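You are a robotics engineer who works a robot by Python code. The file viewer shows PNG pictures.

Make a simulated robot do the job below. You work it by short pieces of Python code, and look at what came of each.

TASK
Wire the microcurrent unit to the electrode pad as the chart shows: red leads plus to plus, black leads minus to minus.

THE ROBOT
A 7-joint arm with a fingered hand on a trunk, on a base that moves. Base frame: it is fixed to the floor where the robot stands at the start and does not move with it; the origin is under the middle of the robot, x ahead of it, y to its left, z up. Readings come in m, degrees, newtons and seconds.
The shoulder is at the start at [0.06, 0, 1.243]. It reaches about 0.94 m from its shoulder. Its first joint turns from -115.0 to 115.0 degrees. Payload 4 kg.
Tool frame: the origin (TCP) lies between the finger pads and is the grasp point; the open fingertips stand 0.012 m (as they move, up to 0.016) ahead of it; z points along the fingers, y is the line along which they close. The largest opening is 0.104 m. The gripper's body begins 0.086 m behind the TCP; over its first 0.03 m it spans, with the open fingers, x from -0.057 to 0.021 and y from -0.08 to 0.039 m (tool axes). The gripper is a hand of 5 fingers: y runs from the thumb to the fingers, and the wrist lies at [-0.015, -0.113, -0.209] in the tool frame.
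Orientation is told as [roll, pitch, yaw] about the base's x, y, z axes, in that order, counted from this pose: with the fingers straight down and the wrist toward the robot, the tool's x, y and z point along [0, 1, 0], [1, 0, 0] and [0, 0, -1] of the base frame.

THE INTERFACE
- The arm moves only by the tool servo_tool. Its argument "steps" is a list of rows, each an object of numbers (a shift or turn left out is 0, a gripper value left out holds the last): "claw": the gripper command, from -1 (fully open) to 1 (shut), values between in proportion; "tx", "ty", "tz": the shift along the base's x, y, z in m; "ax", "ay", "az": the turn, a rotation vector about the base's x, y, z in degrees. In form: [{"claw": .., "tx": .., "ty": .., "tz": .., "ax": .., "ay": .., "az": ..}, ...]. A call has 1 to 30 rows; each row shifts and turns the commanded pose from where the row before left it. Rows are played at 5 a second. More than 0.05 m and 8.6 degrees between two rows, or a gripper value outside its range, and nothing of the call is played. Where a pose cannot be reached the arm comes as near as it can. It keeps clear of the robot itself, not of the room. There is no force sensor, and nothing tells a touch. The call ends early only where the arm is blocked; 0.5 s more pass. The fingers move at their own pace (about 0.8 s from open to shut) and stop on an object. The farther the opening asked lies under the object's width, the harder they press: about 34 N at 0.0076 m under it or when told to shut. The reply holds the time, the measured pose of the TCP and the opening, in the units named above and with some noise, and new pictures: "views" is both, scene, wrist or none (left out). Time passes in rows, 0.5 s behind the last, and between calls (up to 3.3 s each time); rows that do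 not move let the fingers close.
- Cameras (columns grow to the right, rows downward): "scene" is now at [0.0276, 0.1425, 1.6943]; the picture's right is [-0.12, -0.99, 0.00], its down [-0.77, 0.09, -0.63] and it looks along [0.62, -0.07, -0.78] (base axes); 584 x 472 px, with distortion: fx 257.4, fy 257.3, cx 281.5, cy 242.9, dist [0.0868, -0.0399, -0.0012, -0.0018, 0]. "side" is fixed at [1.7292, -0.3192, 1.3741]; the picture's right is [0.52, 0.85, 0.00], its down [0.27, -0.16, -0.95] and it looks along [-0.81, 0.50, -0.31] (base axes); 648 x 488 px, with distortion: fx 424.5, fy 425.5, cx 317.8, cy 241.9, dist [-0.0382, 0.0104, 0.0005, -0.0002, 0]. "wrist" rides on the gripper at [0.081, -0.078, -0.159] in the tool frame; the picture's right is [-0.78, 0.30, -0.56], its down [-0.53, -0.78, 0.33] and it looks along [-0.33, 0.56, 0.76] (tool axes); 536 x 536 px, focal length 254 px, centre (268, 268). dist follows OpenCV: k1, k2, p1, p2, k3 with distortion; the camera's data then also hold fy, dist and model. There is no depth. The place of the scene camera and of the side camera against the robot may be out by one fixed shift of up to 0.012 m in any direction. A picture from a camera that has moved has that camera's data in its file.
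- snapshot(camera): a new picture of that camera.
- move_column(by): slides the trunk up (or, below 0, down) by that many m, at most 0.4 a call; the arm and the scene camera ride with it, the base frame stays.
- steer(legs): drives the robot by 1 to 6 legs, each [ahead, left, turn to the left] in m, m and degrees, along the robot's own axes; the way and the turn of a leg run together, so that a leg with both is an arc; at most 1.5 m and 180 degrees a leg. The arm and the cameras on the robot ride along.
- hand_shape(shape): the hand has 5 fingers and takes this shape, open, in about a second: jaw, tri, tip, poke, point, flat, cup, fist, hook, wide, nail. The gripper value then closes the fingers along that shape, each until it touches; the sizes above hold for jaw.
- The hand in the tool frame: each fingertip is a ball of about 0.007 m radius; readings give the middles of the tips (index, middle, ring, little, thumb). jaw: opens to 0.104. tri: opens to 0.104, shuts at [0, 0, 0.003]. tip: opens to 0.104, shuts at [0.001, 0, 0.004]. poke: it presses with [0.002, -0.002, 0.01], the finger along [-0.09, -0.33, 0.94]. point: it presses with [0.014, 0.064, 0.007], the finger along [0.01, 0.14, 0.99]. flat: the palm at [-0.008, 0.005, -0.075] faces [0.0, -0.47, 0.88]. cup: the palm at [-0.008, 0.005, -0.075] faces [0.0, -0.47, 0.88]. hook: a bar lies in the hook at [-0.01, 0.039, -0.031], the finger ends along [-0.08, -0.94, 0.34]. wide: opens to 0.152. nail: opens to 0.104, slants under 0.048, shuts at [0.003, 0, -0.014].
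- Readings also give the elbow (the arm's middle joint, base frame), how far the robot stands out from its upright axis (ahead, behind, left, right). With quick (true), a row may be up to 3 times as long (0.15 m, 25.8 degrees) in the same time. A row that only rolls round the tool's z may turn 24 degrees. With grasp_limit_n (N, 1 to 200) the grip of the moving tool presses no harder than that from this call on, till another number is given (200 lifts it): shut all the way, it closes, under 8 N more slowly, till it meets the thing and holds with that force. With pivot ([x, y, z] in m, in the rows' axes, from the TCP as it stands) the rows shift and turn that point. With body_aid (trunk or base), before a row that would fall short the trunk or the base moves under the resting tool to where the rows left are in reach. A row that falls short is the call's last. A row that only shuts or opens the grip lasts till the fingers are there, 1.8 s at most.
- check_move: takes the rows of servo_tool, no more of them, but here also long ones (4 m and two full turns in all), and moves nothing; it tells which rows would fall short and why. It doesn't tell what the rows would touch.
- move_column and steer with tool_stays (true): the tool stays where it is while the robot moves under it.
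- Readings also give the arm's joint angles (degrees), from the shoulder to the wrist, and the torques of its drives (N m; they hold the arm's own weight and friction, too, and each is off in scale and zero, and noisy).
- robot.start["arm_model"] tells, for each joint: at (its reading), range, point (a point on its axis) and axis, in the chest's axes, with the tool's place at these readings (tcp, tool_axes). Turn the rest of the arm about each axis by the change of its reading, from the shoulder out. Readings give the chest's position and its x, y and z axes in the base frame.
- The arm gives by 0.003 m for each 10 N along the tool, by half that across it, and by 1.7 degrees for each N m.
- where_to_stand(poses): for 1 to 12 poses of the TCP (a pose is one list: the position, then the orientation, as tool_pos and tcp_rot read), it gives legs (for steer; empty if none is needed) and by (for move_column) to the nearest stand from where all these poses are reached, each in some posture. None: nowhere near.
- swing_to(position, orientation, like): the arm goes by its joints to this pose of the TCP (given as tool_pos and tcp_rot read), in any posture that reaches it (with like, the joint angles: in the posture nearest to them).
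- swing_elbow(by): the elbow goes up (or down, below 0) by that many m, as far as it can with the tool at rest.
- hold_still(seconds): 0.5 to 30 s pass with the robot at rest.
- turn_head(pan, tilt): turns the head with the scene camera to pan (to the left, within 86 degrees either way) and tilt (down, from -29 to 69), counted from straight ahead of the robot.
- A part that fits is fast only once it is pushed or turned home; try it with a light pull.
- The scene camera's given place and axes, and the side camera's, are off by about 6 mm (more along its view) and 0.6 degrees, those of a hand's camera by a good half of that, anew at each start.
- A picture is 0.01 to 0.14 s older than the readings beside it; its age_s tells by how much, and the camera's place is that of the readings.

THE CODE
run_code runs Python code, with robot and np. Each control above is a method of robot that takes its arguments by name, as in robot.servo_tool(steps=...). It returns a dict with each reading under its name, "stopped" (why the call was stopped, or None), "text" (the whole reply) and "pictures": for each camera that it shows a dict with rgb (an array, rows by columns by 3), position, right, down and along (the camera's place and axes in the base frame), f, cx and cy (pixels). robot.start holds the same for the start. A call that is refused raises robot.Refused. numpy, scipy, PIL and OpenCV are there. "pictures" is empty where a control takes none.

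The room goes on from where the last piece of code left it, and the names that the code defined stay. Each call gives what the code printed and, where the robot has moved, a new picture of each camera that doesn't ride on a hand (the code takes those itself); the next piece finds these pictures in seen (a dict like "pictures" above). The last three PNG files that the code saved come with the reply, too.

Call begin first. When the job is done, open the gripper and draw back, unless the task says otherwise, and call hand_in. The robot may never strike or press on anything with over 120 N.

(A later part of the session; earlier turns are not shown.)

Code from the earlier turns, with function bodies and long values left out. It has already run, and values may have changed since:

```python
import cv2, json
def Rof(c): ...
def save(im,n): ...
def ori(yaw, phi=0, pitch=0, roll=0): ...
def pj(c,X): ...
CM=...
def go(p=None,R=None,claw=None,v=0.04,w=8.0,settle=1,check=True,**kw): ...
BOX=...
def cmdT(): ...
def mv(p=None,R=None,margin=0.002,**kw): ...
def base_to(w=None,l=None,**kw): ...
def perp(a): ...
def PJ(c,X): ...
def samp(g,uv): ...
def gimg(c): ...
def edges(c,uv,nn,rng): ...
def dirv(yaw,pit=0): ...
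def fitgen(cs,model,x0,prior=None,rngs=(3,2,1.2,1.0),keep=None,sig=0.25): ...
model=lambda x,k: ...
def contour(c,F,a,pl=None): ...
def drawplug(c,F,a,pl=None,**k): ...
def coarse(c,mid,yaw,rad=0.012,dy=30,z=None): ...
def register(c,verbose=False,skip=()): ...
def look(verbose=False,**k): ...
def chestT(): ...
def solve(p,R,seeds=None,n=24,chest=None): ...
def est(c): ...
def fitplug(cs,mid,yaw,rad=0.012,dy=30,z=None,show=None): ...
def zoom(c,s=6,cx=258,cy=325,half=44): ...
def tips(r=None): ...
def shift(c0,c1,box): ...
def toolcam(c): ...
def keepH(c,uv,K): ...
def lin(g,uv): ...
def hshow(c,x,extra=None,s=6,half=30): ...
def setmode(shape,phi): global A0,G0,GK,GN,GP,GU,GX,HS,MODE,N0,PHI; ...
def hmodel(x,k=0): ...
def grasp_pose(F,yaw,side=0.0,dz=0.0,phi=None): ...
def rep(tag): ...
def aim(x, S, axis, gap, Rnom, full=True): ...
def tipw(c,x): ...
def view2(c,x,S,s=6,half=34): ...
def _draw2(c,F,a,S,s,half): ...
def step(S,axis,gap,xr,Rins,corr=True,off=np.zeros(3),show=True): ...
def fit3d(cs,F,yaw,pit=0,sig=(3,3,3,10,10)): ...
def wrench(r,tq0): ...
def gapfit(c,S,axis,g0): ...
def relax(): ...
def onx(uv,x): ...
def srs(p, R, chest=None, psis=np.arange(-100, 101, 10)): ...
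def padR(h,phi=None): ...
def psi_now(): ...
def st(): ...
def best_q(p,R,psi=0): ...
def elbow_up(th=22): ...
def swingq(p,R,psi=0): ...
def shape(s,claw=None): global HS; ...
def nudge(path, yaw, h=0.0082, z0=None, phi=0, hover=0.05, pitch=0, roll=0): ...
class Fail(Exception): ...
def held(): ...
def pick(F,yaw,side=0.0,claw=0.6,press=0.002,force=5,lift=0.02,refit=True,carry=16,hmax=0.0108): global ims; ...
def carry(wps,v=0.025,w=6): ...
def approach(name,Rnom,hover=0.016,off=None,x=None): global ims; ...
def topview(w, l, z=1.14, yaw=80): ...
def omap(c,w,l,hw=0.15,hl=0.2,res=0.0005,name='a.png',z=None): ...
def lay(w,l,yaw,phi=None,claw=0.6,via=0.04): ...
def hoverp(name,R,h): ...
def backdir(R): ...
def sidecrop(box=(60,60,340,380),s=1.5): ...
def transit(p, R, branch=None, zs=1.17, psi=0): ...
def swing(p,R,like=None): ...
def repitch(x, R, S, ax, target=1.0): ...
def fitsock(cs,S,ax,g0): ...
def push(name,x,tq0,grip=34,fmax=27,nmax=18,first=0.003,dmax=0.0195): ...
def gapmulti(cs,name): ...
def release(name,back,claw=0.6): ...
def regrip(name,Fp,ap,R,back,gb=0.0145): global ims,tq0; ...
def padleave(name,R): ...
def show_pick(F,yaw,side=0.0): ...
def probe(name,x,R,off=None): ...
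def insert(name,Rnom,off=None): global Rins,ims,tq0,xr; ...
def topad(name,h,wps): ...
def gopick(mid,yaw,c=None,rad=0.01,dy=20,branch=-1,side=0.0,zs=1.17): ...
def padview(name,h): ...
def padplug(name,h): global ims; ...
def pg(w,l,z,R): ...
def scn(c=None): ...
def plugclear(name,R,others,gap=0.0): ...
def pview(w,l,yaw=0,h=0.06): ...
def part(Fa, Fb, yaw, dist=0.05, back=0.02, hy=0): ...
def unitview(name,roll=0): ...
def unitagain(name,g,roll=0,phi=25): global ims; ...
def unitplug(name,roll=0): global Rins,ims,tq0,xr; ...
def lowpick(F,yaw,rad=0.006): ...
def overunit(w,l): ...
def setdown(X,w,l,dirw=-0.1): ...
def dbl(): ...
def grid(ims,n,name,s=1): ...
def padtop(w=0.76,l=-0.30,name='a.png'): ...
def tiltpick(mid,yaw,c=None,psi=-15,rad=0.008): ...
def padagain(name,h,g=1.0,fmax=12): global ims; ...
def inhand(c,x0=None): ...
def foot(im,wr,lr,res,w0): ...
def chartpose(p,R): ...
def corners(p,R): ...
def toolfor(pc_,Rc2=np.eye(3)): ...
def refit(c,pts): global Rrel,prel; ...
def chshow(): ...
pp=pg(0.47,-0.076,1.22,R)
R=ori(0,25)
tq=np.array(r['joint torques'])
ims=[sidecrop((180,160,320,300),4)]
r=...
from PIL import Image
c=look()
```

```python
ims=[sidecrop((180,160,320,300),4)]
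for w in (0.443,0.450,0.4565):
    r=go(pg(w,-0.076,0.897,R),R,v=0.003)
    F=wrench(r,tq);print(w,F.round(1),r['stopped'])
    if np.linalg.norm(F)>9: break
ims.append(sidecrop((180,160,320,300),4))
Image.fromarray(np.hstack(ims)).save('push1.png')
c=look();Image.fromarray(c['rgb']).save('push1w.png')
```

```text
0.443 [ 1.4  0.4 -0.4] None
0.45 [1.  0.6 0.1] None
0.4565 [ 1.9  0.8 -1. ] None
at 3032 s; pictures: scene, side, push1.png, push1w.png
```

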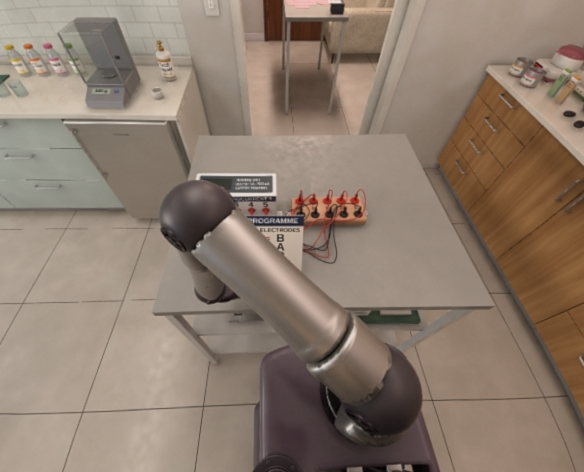

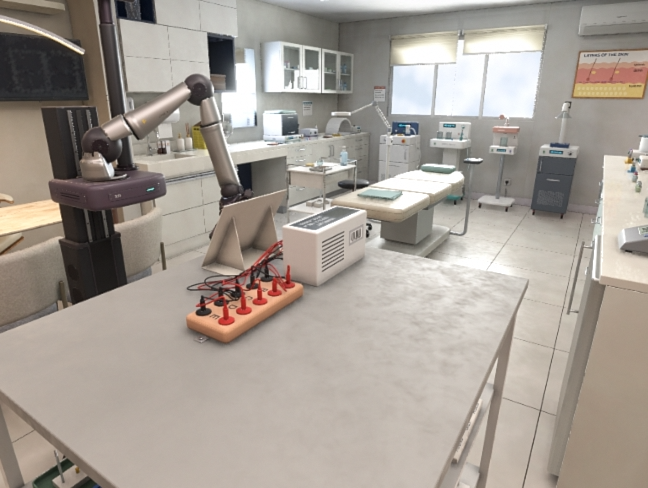

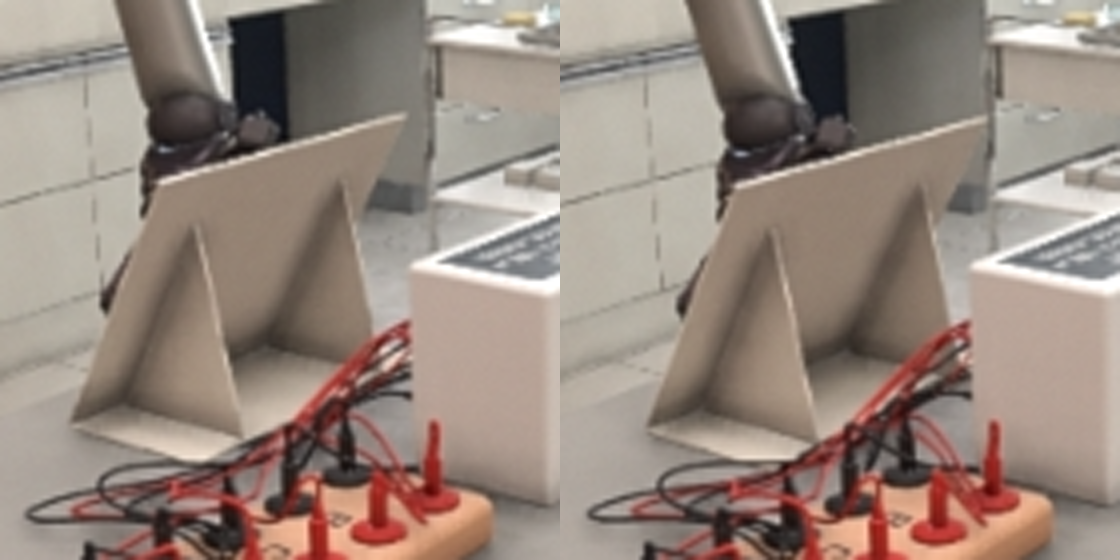

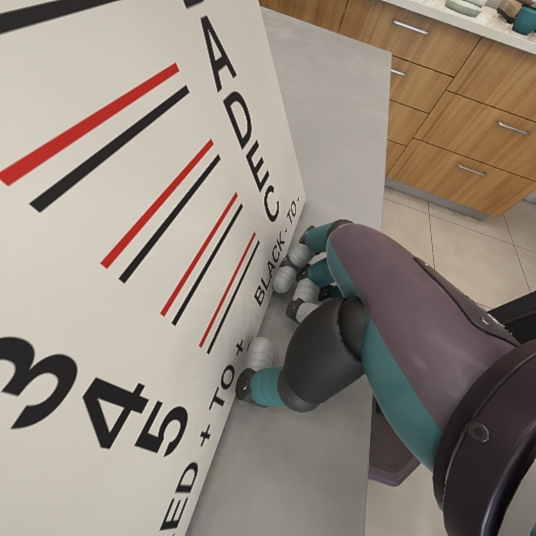

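```python
r=go(pg(0.43,-0.076,0.905,R),R,v=0.01)
r=go(pg(0.40,-0.076,0.95,R),R,v=0.02)
print(r['stopped'])
try:
    r=go(pg(0.40,-0.076,1.08,R),R,v=0.03)
except Exception as e: print(e)
print(r['stopped'],cmdT()[0])
c=look(True)
im=c['rgb'].copy()
for w0,col in ((0.4745,(0,255,0)),):
    for n,v in CM.items():
        uv=pj(c,np.array([w0,-0.078,0.882])+np.array(v))[0]
        print(n,uv.round(0))
        if np.all(np.abs(uv)<2000): cv2.circle(im,tuple(int(x) for x in uv),3,col,1)
save(im,'chk.png')
s0=robot.start['pictures']['side']['rgb'];box=(170,160,380,350)
a=cv2.resize(s0[box[1]:box[3],box[0]:box[2]],None,fx=3.5,fy=3.5,interpolation=cv2.INTER_CUBIC)
b=sidecrop(box,3.5)
save(np.hstack([a,b]),'cmp.png')
```

```text
None
None [ 0.4034 -0.076   1.0656]
tl [-414.  456.]
bl [125. 479.]
br [229. 266.]
kl [  1. 432.]
tr [122.  99.]
kr [151. 237.]
at 3036 s; pictures: scene, side, chk.png, cmp.png
```

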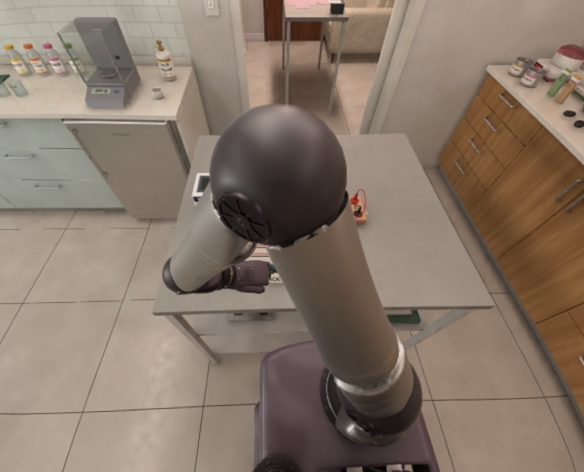

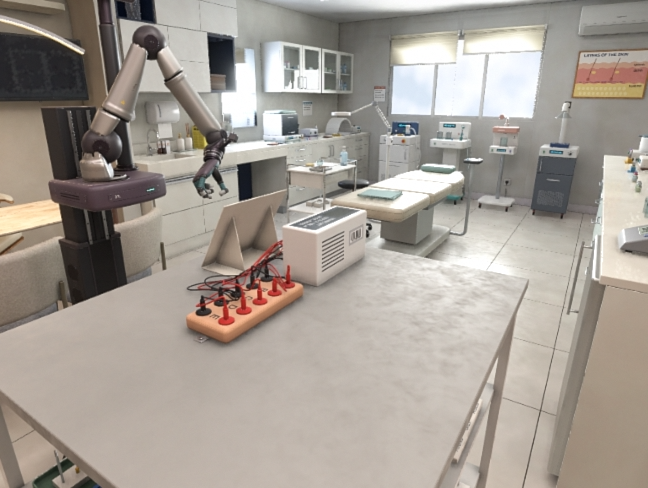

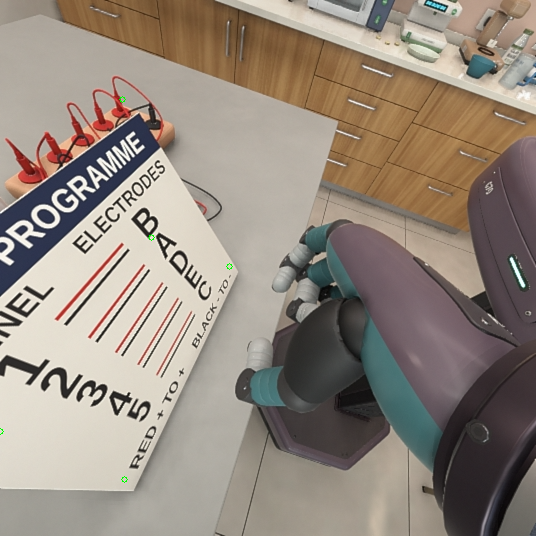

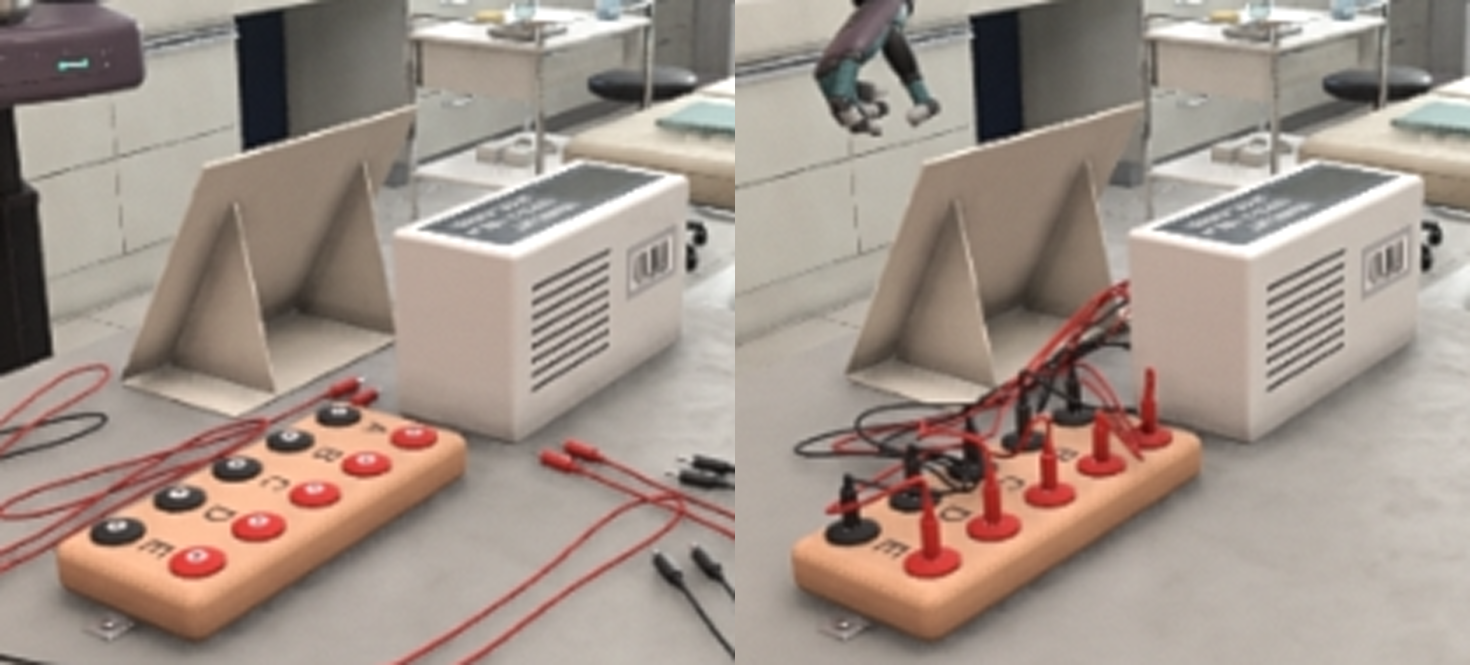

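```python
def hit(c,uv,z):
    d=Rof(c).T@np.array([(uv[0]-c['cx'])/c['f'],(uv[1]-c['cy'])/c['f'],1]);return c['position']+d*(z-c['position'][2])/d[2]
print('bl',hit(c,(133.5,490.5),0.884),'br',hit(c,(238.5,271),0.884))
print({k:v for k,v in BOX.items()} if isinstance(BOX,dict) else BOX)
print(r['joint angles'])
try:
    r=go(pg(0.42,-0.076,1.24,R),R,v=0.03)
except Exception as e: print(e)
print(cmdT()[0],r['joint angles'])
```

```text
bl [0.4617 0.0675 0.884 ] br [ 0.4574 -0.2155  0.884 ]
{'table': ([0.37, -0.815, 0.5], [1.32, 0.258, 0.8795]), 'unit': ([0.716, -0.128, 0.8], [0.838, 0.163, 1.04]), 'pad': ([0.706, -0.484, 0.8], [0.836, -0.197, 0.923]), 'chart0': ([0.418, -0.22, 0.8], [0.56, 0.066, 0.91]), 'chart1': ([0.433, -0.22, 0.8], [0.56, 0.066, 0.95]), 'chart2': ([0.455, -0.22, 0.8], [0.56, 0.066, 1.0]), 'chart3': ([0.483, -0.22, 0.8], [0.56, 0.066, 1.05]), 'chart4': ([0.511, -0.22, 0.8], [0.56, 0.066, 1.1])}
[-53.1, 29.8, 5.2, 117.3, 137.1, -66.5, 7.8]
[ 0.4234 -0.076   1.2256] [-48.6, 11.8, 7.0, 107.6, 141.4, -86.3, -12.6]
at 3038 s; pictures: scene, side
```

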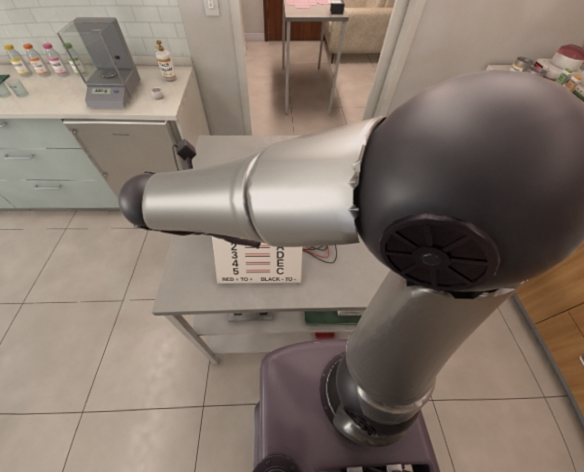

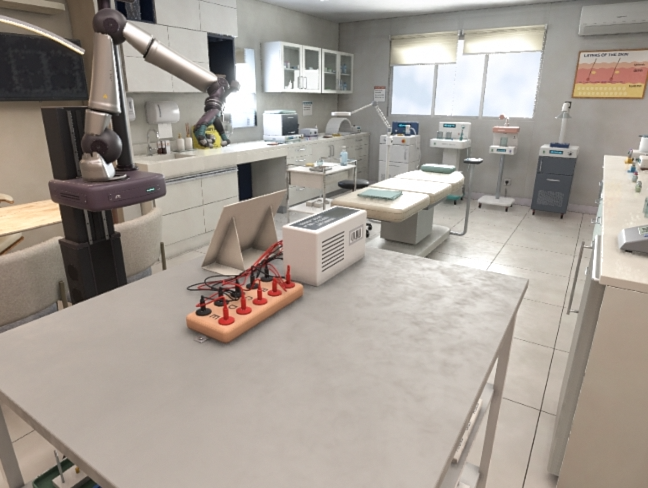

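```python
for k in list(BOX):
    if k.startswith('chart'):
        a,b=BOX[k];BOX[k]=([a[0]+0.038,a[1],a[2]],[b[0]+0.04,b[1],b[2]])
r=mv(pg(0.62,-0.03,1.24,R),R,v=0.03)
r=mv(pg(0.62,-0.03,1.16,R),R,v=0.02,settle=3)
print(r['joint angles'])
c=look(True)
save(cv2.resize(c['rgb'],None,fx=2,fy=2,interpolation=cv2.INTER_CUBIC),'top1.png')
```

```text
[-40.2, 42.4, -0.3, 76.1, 136.9, -77.6, -24.2]
at 3042 s; pictures: scene, side, top1.png
```

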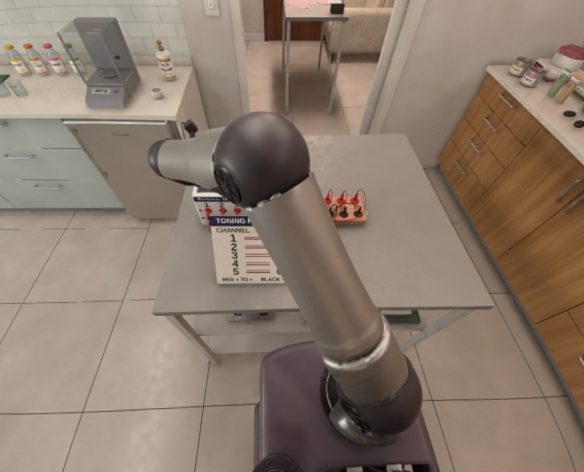

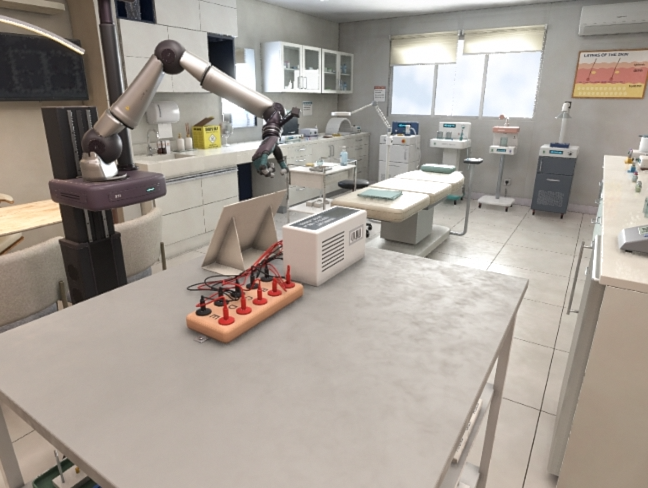

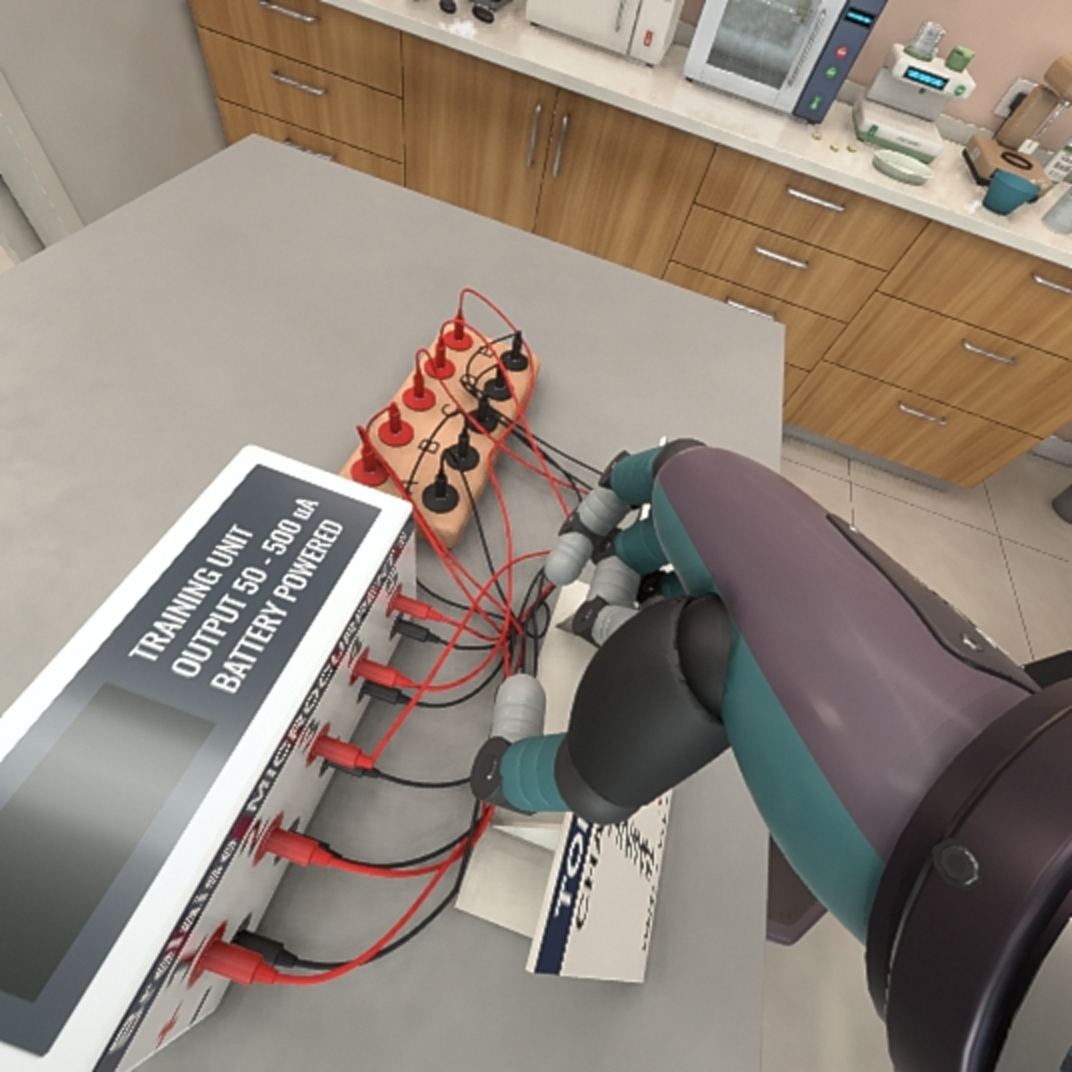

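```python
r=mv(pg(0.60,-0.03,1.18,R),R,v=0.02)
r=mv(pg(0.58,-0.26,1.18,R),R,v=0.03,settle=3)
print(r['joint angles'])
c=look(True)
save(cv2.resize(c['rgb'],None,fx=2,fy=2,interpolation=cv2.INTER_CUBIC),'top2.png')
```

```text
[-24.0, 19.2, -7.2, 109.7, 128.5, -55.6, -30.6]
at 3045 s; pictures: scene, side, top2.png
```

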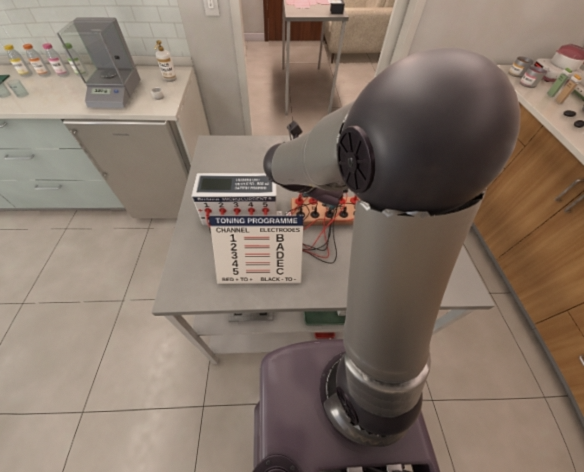

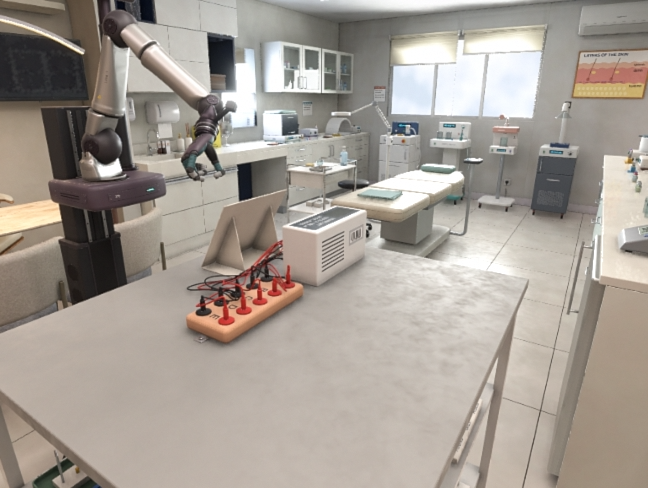

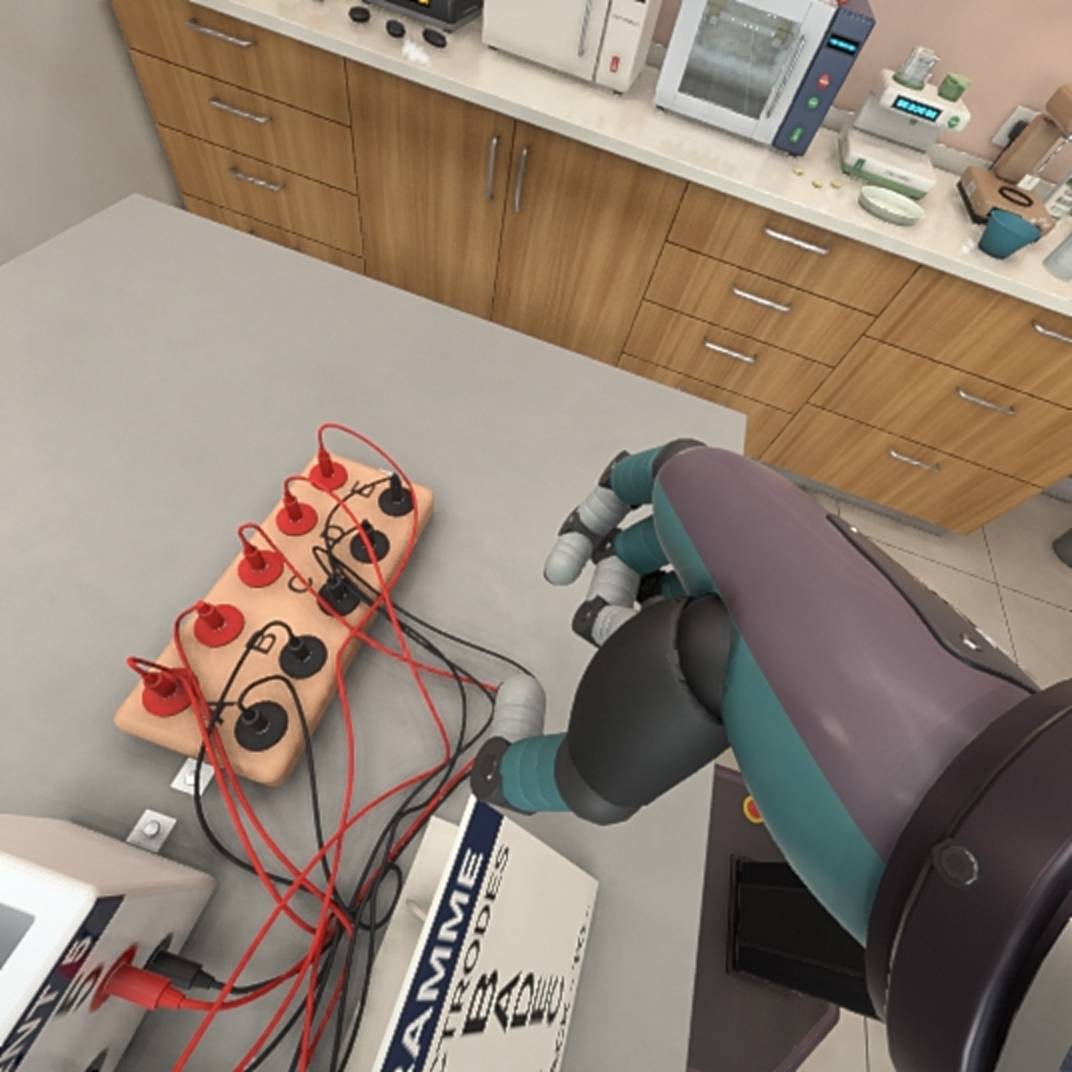

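```python
r=mv(pg(0.56,-0.34,1.24,R),R,v=0.03,claw=-1,settle=3)
try:
    r=mv(pg(0.46,-0.58,1.24,R),R,v=0.03,settle=3)
except Exception as e: print(e)
r=robot.hold_still(seconds=4)
print(r['text'])
s0=robot.start['pictures']['side']['rgb'];box=(170,160,380,350)
save(sidecrop(box,5),'final.png')
```

```text
time: 3054.7
tool_pos: [0.666, -0.3287, 1.226]
tcp_rot: [24.6, 0.1, -64.8]
opening: 0.0977
shape: nail
fingertips: [[-0.0002, 0.0584, 0.0023], [-0.0086, -0.0045, -0.0472], [-0.0249, -0.0075, -0.0566], [-0.0373, -0.0076, -0.0622], [0.0004, -0.0593, 0.0029]]
joint angles: [8.9, 1.9, -31.1, 119.1, 140.2, -23.3, -87.7]
joint torques: [0.01, -4.75, 0.43, -7.06, -0.41, 0.39, 0.01]
elbow: [0.2348, -0.1997, 1.591]
trunk travel left (down, up): [-0.819, 0.171]
robot x, y, heading: [0.1705, -0.229, 26.5]
stands out: [0.412, 0.276, 0.276, 0.381]
chest position: [0.1703, -0.2287, 1.2401]
chest axes: [[0.892, 0.4521, -0.0006], [-0.4521, 0.892, -0.0001], [0.0005, 0.0004, 1.0]]
head pan, tilt: [-3.0, 55.0]
at 3055 s; pictures: scene, side, final.png
```

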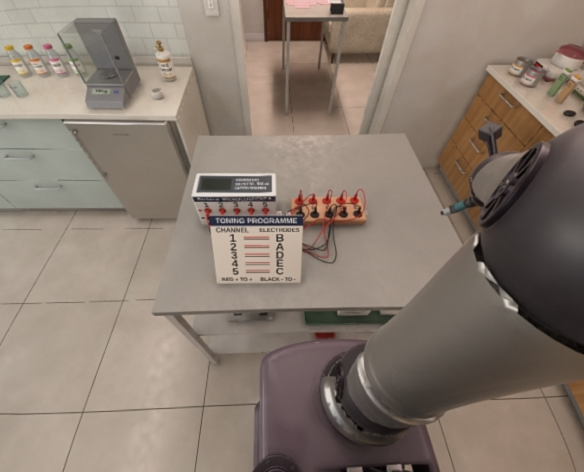

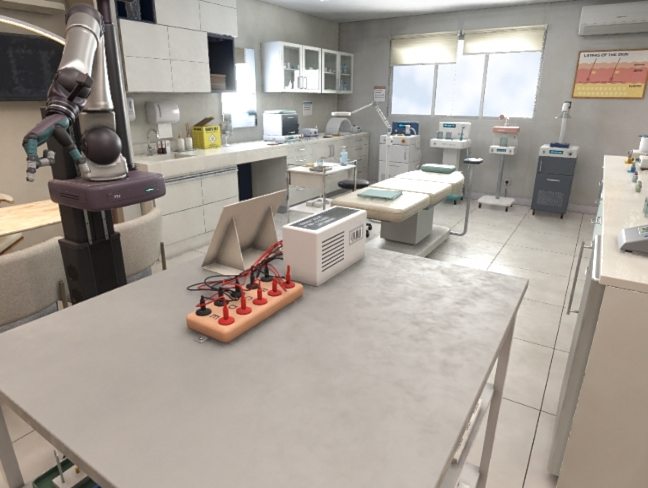

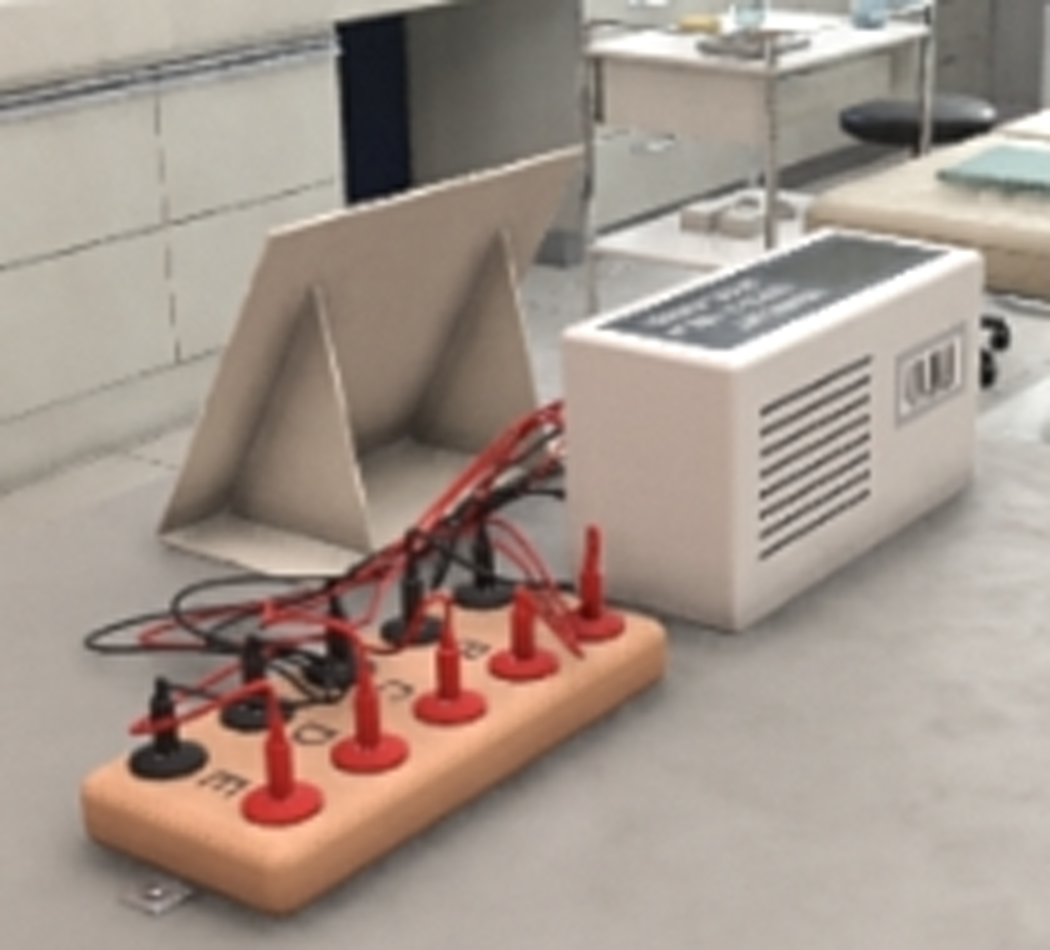

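Request:
hand_in()

```text
Handed in.
```

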